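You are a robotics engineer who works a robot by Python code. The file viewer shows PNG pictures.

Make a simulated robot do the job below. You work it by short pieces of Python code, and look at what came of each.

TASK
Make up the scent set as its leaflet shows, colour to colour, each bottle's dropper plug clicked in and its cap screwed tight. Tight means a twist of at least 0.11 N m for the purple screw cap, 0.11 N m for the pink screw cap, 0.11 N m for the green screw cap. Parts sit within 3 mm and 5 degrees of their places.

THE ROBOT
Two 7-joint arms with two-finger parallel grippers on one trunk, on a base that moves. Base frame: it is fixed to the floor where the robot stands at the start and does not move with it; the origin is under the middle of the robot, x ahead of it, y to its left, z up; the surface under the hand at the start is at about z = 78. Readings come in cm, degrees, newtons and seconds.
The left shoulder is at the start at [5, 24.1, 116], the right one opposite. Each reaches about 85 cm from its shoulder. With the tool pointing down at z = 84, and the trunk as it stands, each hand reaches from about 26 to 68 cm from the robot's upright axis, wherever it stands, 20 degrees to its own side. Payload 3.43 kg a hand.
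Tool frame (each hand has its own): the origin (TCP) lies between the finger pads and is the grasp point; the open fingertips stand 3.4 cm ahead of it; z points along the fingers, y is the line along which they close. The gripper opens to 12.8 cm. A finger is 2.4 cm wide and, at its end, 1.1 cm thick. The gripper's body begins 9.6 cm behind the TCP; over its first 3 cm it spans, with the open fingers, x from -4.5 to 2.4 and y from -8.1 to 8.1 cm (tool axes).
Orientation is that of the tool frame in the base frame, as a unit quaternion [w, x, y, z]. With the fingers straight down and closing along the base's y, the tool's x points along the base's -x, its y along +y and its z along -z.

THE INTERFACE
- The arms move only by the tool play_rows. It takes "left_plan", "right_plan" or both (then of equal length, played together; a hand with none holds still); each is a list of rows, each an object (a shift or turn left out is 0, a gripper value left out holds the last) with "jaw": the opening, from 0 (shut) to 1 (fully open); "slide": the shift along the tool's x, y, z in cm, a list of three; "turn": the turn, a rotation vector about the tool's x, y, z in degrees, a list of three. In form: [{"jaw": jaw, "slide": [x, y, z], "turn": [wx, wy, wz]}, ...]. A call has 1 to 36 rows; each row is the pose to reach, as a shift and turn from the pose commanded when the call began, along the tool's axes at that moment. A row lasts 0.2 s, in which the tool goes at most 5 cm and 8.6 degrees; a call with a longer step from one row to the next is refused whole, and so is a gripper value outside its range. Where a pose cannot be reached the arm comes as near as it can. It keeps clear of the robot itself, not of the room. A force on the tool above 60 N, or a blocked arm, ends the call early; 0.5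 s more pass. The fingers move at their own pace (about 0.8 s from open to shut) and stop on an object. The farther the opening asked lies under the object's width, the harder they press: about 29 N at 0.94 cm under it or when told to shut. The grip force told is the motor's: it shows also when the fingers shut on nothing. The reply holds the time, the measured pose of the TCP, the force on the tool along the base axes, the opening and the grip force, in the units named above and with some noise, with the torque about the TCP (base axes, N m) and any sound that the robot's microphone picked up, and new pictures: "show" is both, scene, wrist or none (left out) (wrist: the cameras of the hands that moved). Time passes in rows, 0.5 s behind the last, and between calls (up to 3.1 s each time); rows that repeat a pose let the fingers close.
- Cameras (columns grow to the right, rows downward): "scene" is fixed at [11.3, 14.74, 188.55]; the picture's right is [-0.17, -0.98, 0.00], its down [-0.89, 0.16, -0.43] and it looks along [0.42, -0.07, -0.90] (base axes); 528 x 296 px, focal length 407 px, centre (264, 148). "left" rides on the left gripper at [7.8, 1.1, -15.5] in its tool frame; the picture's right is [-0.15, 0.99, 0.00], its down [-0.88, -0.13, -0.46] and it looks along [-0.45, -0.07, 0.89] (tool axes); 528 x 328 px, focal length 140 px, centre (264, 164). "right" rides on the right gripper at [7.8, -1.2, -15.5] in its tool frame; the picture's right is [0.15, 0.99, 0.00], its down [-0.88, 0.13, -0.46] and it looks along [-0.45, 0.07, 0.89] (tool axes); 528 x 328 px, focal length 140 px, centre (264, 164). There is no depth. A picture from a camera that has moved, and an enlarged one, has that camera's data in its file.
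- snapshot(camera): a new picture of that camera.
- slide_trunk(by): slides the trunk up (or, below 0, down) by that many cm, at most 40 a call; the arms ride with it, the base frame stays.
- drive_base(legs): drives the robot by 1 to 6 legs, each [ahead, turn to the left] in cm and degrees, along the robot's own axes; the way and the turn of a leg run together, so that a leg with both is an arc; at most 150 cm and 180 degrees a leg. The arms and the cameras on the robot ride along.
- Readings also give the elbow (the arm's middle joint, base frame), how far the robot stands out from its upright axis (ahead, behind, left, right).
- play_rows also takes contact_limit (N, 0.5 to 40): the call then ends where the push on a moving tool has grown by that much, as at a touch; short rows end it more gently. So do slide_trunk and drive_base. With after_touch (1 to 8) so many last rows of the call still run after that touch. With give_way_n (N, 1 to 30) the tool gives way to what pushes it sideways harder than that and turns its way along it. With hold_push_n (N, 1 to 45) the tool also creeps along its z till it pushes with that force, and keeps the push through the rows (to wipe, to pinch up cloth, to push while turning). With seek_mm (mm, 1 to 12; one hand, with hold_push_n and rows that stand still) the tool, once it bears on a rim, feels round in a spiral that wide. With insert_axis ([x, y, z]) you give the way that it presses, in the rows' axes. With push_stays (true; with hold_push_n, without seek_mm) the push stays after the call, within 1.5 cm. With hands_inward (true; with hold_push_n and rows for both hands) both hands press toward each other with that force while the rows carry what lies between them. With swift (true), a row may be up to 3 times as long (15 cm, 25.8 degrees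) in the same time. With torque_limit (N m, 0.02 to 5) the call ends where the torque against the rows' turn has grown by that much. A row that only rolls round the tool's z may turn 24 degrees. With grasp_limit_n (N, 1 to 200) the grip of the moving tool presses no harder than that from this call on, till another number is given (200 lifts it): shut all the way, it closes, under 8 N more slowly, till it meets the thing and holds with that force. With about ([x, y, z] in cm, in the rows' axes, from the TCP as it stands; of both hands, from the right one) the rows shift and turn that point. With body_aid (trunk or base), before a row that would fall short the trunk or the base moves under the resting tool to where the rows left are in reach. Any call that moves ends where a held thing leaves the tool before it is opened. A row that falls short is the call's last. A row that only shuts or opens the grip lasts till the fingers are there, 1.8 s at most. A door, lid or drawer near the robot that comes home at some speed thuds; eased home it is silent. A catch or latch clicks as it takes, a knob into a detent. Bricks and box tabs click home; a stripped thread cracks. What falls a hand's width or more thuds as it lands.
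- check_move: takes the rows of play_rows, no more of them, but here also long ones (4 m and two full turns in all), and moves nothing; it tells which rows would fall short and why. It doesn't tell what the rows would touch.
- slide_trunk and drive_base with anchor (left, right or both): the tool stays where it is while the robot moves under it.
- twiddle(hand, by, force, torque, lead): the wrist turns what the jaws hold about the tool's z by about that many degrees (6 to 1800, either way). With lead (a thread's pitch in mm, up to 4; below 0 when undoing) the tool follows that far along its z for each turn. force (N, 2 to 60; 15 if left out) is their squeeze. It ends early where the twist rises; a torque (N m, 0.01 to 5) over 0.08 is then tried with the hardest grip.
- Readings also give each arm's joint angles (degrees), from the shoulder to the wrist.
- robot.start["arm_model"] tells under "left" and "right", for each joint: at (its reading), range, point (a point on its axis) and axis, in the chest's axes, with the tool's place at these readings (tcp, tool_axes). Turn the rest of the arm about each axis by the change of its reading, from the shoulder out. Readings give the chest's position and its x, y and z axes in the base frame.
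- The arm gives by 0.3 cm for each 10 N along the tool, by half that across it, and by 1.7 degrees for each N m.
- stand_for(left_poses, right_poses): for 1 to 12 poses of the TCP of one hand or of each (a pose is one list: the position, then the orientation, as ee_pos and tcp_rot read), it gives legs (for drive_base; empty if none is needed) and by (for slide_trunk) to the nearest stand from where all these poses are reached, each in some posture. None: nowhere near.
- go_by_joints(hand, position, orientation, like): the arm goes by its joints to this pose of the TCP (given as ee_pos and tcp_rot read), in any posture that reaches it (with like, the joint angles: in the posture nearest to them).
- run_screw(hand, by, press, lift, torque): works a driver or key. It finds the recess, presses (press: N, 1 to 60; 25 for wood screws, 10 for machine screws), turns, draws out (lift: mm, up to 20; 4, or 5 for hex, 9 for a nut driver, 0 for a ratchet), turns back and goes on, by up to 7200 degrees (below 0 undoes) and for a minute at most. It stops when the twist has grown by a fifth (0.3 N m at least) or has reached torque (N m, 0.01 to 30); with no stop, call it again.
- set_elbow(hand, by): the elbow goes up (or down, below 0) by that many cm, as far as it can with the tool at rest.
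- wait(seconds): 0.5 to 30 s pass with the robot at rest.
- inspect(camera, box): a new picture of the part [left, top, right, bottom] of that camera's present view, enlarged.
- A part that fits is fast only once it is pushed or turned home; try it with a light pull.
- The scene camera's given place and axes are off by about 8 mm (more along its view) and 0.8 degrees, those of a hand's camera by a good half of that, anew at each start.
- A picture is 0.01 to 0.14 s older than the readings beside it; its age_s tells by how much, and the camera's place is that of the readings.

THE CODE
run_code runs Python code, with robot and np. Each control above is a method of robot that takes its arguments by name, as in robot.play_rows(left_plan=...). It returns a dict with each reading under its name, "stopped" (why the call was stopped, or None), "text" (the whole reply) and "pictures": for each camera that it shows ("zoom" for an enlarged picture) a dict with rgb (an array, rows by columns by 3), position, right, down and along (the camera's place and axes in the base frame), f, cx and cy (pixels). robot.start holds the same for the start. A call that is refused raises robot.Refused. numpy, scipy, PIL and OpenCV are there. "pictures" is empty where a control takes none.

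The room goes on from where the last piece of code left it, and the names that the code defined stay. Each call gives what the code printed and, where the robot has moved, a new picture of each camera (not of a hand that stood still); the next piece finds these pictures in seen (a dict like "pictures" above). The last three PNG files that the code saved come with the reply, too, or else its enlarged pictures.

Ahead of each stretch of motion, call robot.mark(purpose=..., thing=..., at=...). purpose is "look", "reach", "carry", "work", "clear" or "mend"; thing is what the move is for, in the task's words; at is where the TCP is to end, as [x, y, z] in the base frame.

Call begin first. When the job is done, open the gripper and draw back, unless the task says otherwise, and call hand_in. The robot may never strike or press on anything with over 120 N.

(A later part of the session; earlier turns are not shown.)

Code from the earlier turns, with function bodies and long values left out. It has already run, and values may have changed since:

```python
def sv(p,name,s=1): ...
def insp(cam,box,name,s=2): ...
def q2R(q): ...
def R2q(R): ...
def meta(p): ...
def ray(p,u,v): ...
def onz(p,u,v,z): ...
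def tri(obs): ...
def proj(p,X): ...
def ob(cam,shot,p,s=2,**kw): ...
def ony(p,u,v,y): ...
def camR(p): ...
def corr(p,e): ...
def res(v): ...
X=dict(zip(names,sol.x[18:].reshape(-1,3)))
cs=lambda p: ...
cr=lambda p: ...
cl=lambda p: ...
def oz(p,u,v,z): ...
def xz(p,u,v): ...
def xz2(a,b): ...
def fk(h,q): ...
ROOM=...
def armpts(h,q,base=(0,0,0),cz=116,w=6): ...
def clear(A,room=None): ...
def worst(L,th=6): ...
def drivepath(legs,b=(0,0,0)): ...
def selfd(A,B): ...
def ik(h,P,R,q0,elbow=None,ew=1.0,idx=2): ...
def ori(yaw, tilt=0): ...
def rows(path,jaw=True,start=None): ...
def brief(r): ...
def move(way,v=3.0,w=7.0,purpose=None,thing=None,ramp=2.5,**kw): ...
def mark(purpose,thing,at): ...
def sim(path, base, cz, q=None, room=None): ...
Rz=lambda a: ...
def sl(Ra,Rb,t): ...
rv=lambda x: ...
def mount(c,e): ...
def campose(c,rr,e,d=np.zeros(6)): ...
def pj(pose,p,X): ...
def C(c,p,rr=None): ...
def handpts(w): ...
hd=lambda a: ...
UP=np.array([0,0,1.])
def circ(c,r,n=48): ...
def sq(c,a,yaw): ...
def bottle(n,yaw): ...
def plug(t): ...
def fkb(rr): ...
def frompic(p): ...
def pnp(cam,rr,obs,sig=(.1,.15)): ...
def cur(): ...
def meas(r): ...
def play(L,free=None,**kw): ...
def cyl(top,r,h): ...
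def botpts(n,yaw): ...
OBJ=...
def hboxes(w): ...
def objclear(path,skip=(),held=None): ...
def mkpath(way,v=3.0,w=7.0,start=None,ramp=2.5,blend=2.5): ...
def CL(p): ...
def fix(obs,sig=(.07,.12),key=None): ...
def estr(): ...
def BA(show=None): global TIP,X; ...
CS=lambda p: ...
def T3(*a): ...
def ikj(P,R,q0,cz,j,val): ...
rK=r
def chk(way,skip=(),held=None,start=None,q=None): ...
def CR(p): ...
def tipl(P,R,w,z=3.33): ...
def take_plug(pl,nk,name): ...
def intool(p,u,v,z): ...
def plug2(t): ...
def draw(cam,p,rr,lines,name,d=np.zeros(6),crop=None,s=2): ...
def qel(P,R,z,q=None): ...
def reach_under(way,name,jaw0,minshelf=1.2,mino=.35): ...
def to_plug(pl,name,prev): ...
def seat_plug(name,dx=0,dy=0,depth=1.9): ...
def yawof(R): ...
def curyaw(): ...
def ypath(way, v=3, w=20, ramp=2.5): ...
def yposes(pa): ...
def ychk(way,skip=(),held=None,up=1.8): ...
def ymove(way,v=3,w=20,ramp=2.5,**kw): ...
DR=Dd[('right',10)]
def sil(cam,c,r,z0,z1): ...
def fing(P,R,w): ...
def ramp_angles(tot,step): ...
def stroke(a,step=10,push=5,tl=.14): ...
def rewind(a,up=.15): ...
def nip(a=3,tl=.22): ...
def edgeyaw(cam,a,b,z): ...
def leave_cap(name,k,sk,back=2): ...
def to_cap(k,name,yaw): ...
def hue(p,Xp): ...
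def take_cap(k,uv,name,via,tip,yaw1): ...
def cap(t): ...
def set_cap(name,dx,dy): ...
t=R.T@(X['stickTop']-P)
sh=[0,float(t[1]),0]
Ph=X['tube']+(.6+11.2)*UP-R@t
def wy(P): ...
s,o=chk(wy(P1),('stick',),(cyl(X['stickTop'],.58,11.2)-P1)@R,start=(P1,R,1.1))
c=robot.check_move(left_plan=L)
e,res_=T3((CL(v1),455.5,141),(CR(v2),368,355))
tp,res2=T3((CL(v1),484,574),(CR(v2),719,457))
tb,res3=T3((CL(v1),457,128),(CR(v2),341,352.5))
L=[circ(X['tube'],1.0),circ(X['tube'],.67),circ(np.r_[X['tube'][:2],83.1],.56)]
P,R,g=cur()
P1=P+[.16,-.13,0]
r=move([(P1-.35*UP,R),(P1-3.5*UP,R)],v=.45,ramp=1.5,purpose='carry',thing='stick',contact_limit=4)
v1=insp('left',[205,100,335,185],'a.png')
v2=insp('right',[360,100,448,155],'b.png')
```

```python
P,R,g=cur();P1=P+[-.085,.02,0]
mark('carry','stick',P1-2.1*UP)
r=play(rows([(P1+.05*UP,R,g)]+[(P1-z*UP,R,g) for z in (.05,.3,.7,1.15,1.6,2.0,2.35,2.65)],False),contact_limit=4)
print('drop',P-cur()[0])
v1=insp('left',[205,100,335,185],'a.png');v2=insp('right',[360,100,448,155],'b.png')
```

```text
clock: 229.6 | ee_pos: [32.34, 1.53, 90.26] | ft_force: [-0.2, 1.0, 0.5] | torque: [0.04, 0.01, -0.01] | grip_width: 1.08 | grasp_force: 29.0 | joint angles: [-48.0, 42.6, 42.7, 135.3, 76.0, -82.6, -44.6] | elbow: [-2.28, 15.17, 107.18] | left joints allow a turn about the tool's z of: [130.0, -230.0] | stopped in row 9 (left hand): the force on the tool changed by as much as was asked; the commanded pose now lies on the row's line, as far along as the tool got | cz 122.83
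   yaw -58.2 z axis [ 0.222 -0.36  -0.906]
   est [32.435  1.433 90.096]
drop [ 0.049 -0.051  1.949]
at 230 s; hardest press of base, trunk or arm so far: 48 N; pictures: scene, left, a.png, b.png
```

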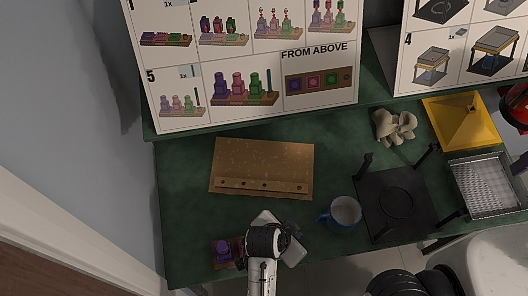

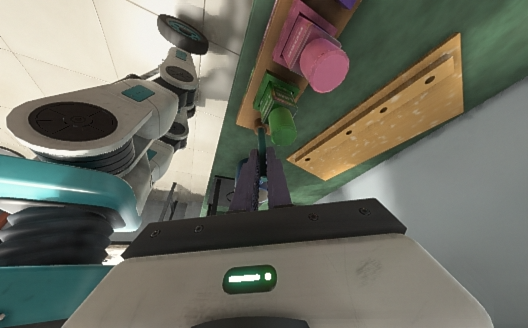

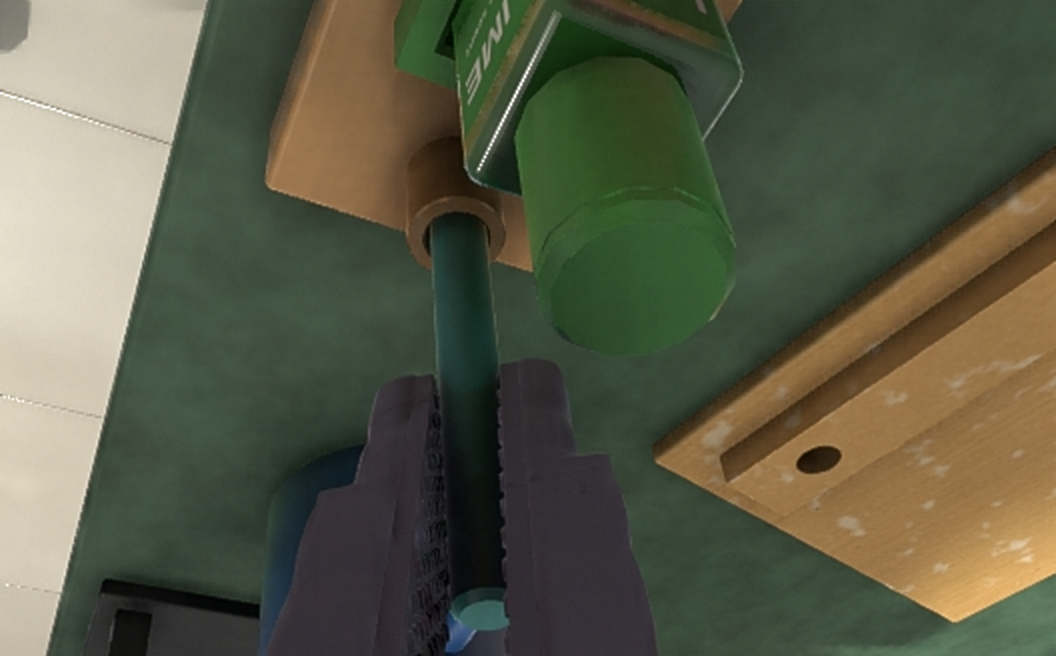

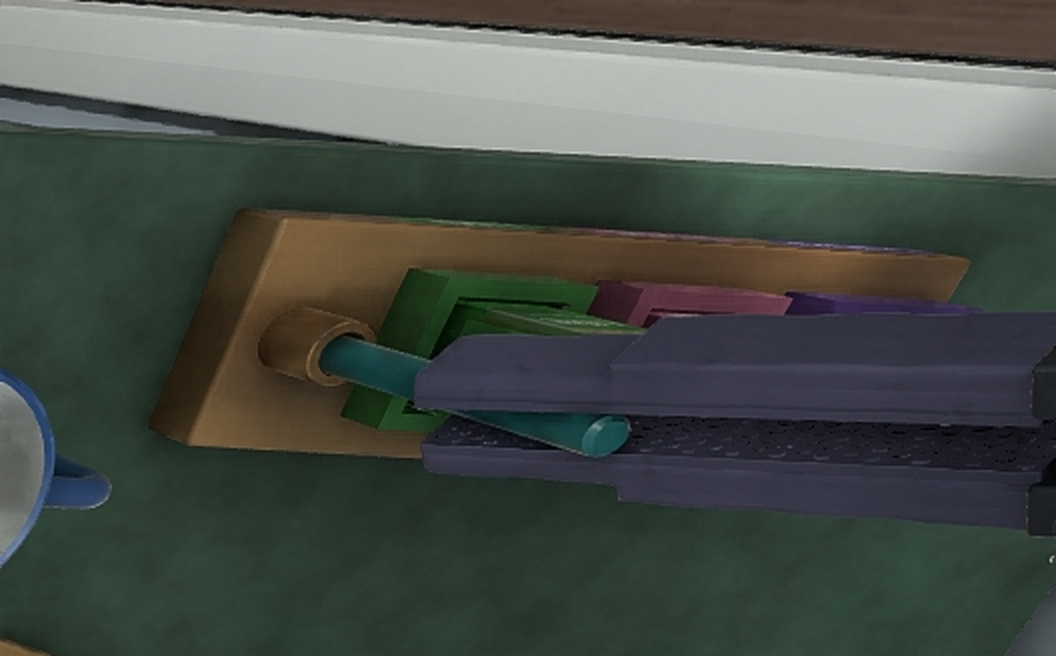

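```python
OBJ['stick']=cyl(np.r_[X['tube'][:2],91.65],.6,9);ROOM.pop('stick')
P,R,g=cur()
way=[(P-2.5*R[:,2]+4.2*UP,R,3.6),(np.array([25,10,101.]),R,12.8)]
s,o=chk(way,start=(P,R,3.2))
assert min(s[0].get(k,9) for k in('handle','wall','frame'))>3 and min(o.values())>.6
assert 'every row' in robot.check_move(left_plan=rows(mkpath(way,2.5)))['text']
mark('clear','stick',way[-1][0])
play([{'jaw':3.2/12.8}])
r=move(way,2.5)
z1=insp('scene',[210,215,310,271],'a.png');z2=insp('right',[372,100,472,162],'b.png');z3=insp('left',[230,0,450,170],'c.png')
```

```text
{'rack': 5.2, 'tube': 4.7, 'mug': 4.9} 0.0 [ -53.   35.   81.  133.  100. -108.  -56.] [ -6.   13.1 107.8] {'G': 2.3, 'stick': 1.0, 'pG': 2.2, 'cG': 1.4}
clock: 230.3 | ee_pos: [32.31, 1.34, 90.11] | ft_force: [-0.1, 0.1, 0.0] | mean force: [-0.35, 0.44, 0.53] | torque: [0.02, 0.0, 0.02] | grip_width: 3.19 | grasp_force: 0.0 | joint angles: [-48.1, 42.6, 42.6, 135.5, 75.8, -82.5, -44.3] | elbow: [-2.28, 15.17, 107.18] | left joints allow a turn about the tool's z of: [130.0, -230.0] | cz 122.84
   yaw -58.2 z axis [ 0.221 -0.358 -0.907]
   est [32.435  1.433 90.096]
clock: 232.8 | ee_pos: [24.84, 10.07, 101.15] | ft_force: [-0.4, -0.1, 0.0] | torque: [0.0, 0.01, -0.02] | grip_width: 12.78 | grasp_force: 0.0 | joint angles: [-52.9, 35.1, 81.2, 132.8, 99.6, -107.4, -56.2] | elbow: [-6.25, 13.0, 108.21] | left joints allow a turn about the tool's z of: [110.0, -230.0] | cz 122.84
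   yaw -57.9 z axis [ 0.226 -0.357 -0.906]
   est [ 24.939  10.027 101.054]
at 233 s; hardest press of base, trunk or arm so far: 48 N; pictures: scene, left, a.png, b.png, c.png
```

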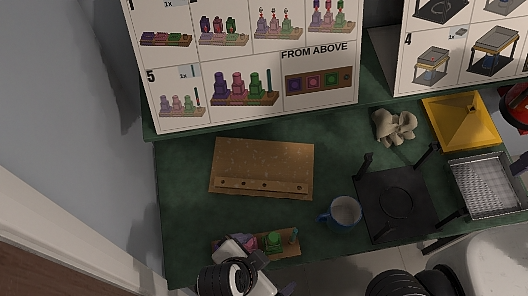

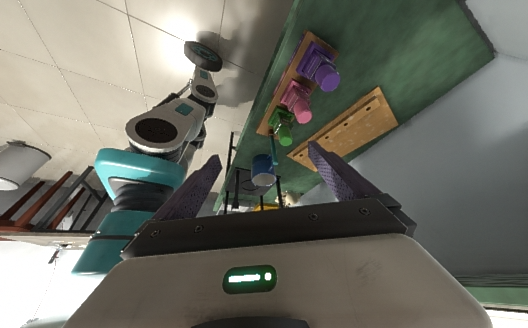

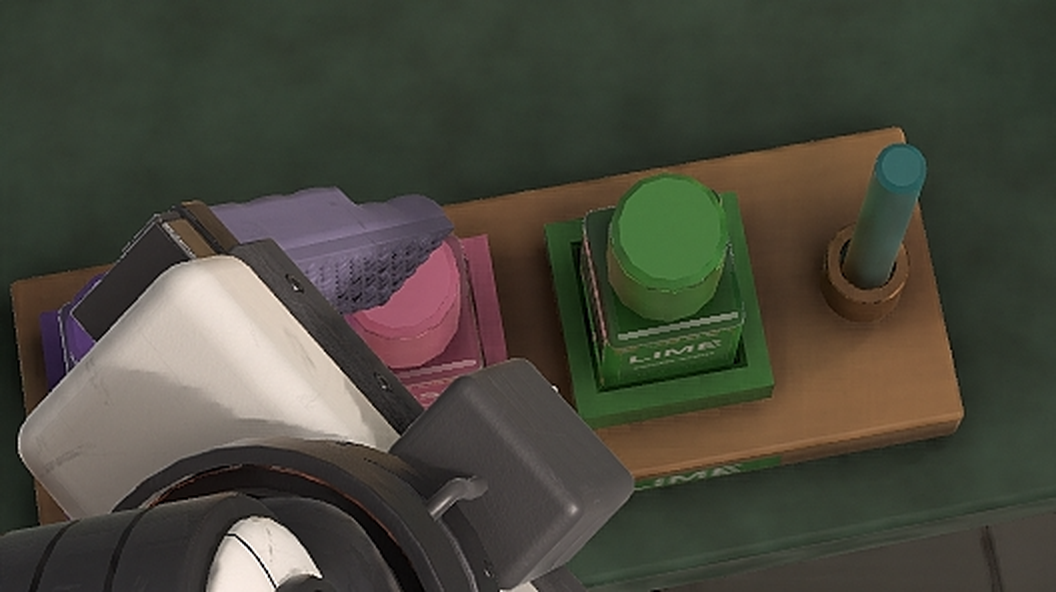

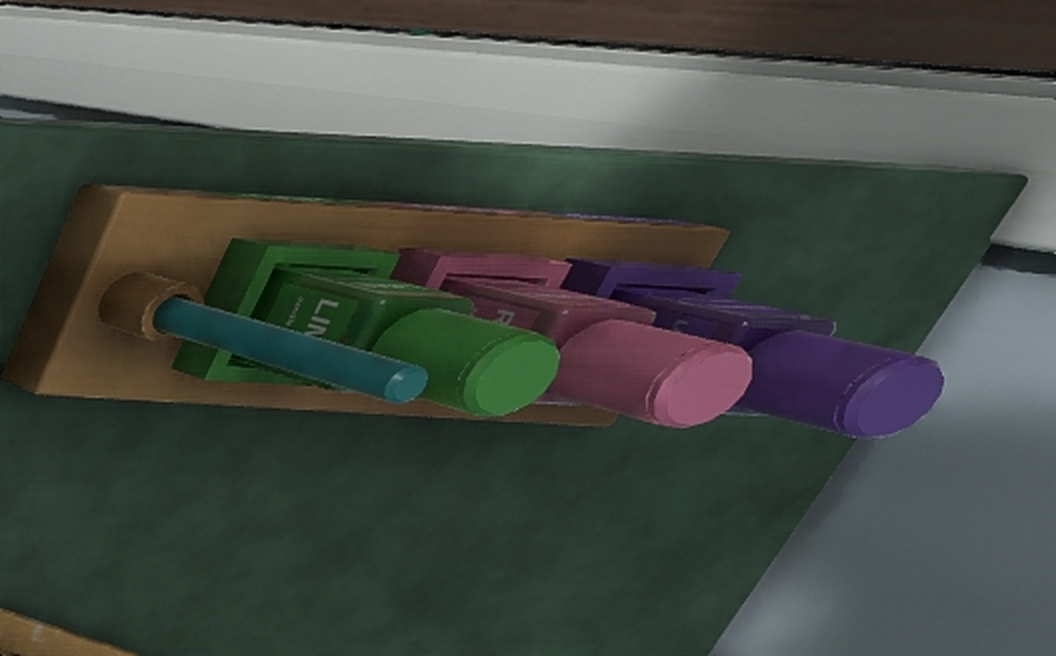

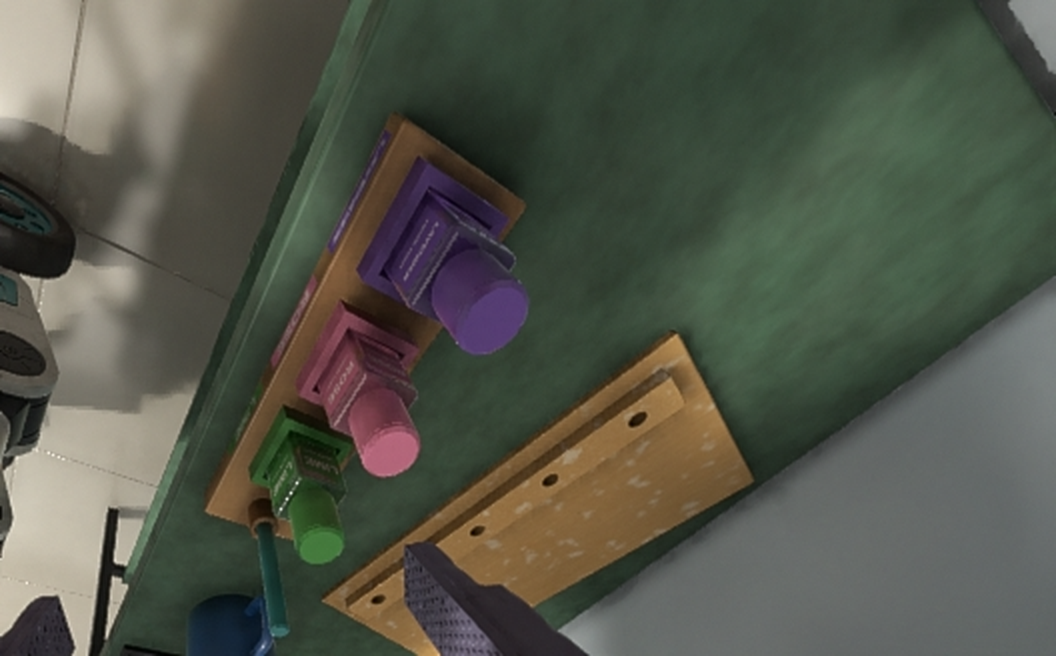

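```python
from PIL import Image
ims=[]
for c in ("scene","left","right"):
    r=robot.snapshot(camera=c)
    p=r["pictures"][c]
    im=Image.fromarray(np.array(p["rgb"]).astype(np.uint8))
    im=im.resize((im.width*2,im.height*2),Image.LANCZOS)
    im.save(f"final_{c}.png")
print(r["text"][:1500])
try:
    print("green",T3((CR(z2),516,376),(CL(z3),321,546),(CS(z1),668,224)))
    print("pink",T3((CR(z2),708,385),(CL(z3),392,452)))
    print("purple",T3((CR(z2),896,398),(CL(z3),494,320)))
    print("stick",T3((CR(z2),408,384),(CL(z3),280,632),(CS(z1),901,167)))
except Exception as e:
    print("err",e)
```

```text
taken
green (array([32.881,  6.204, 89.631]), [0.04, 0.08, 0.11])
pink (array([32.862, 12.57 , 89.622]), [0.0, 0.0])
purple (array([33.013, 18.92 , 89.615]), [0.01, 0.01])
stick (array([32.824,  0.798, 91.614]), [0.05, 0.05, 0.06])
at 233 s; hardest press of base, trunk or arm so far: 48 N; pictures: final_scene.png, final_left.png, final_right.png
```

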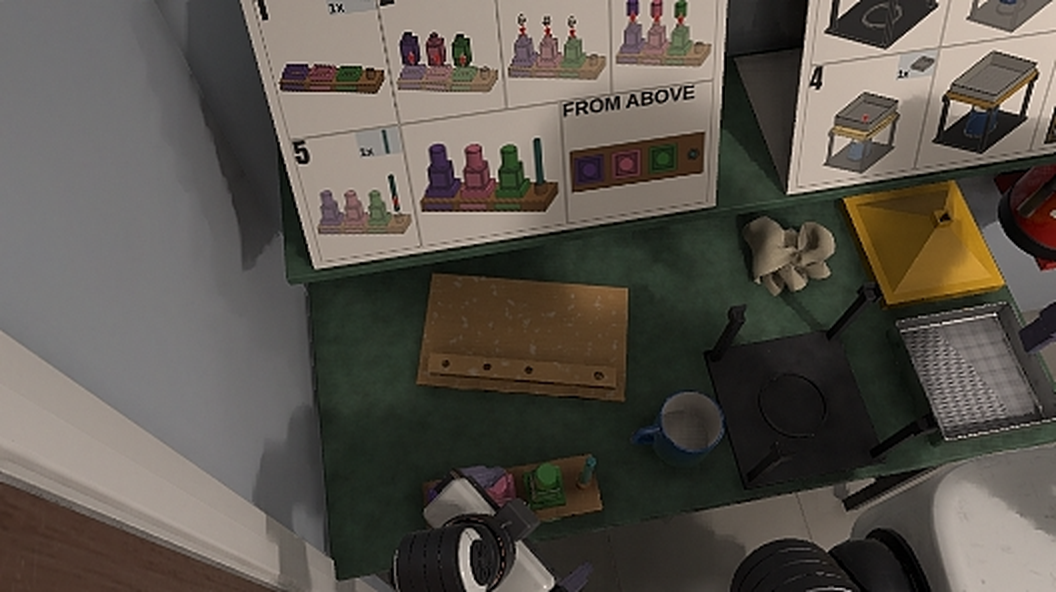

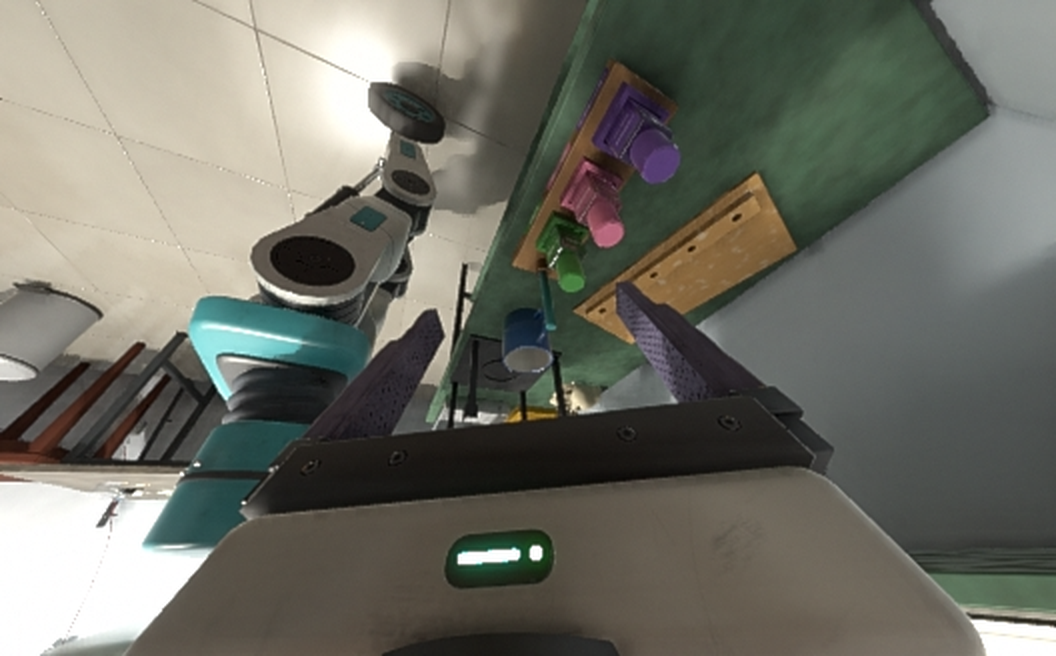

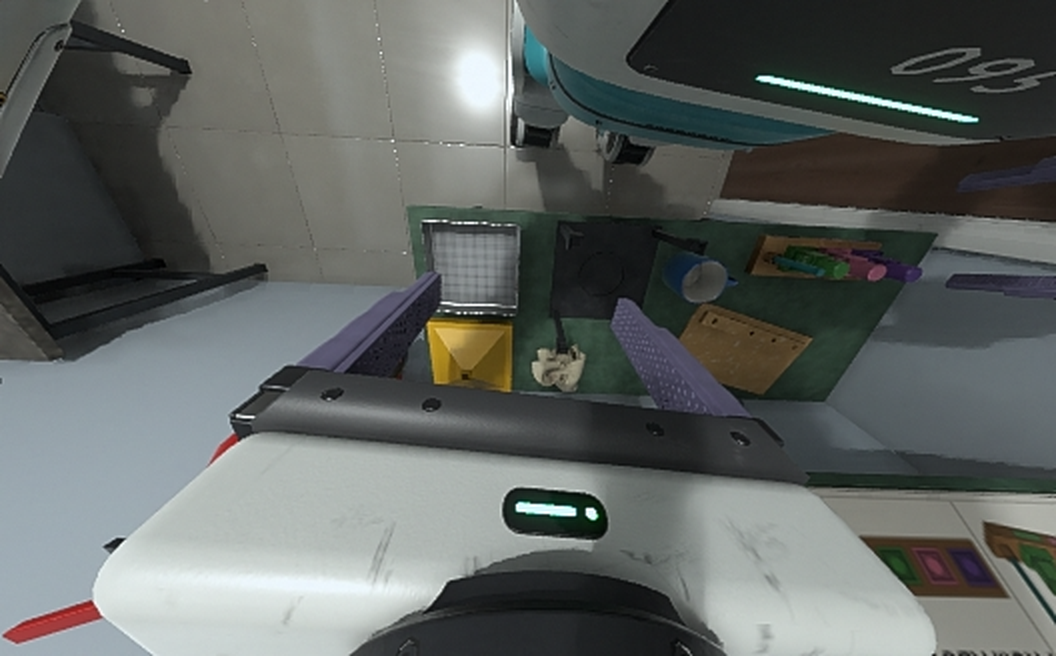

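Request:
hand_in()

```text
Handed in.
```

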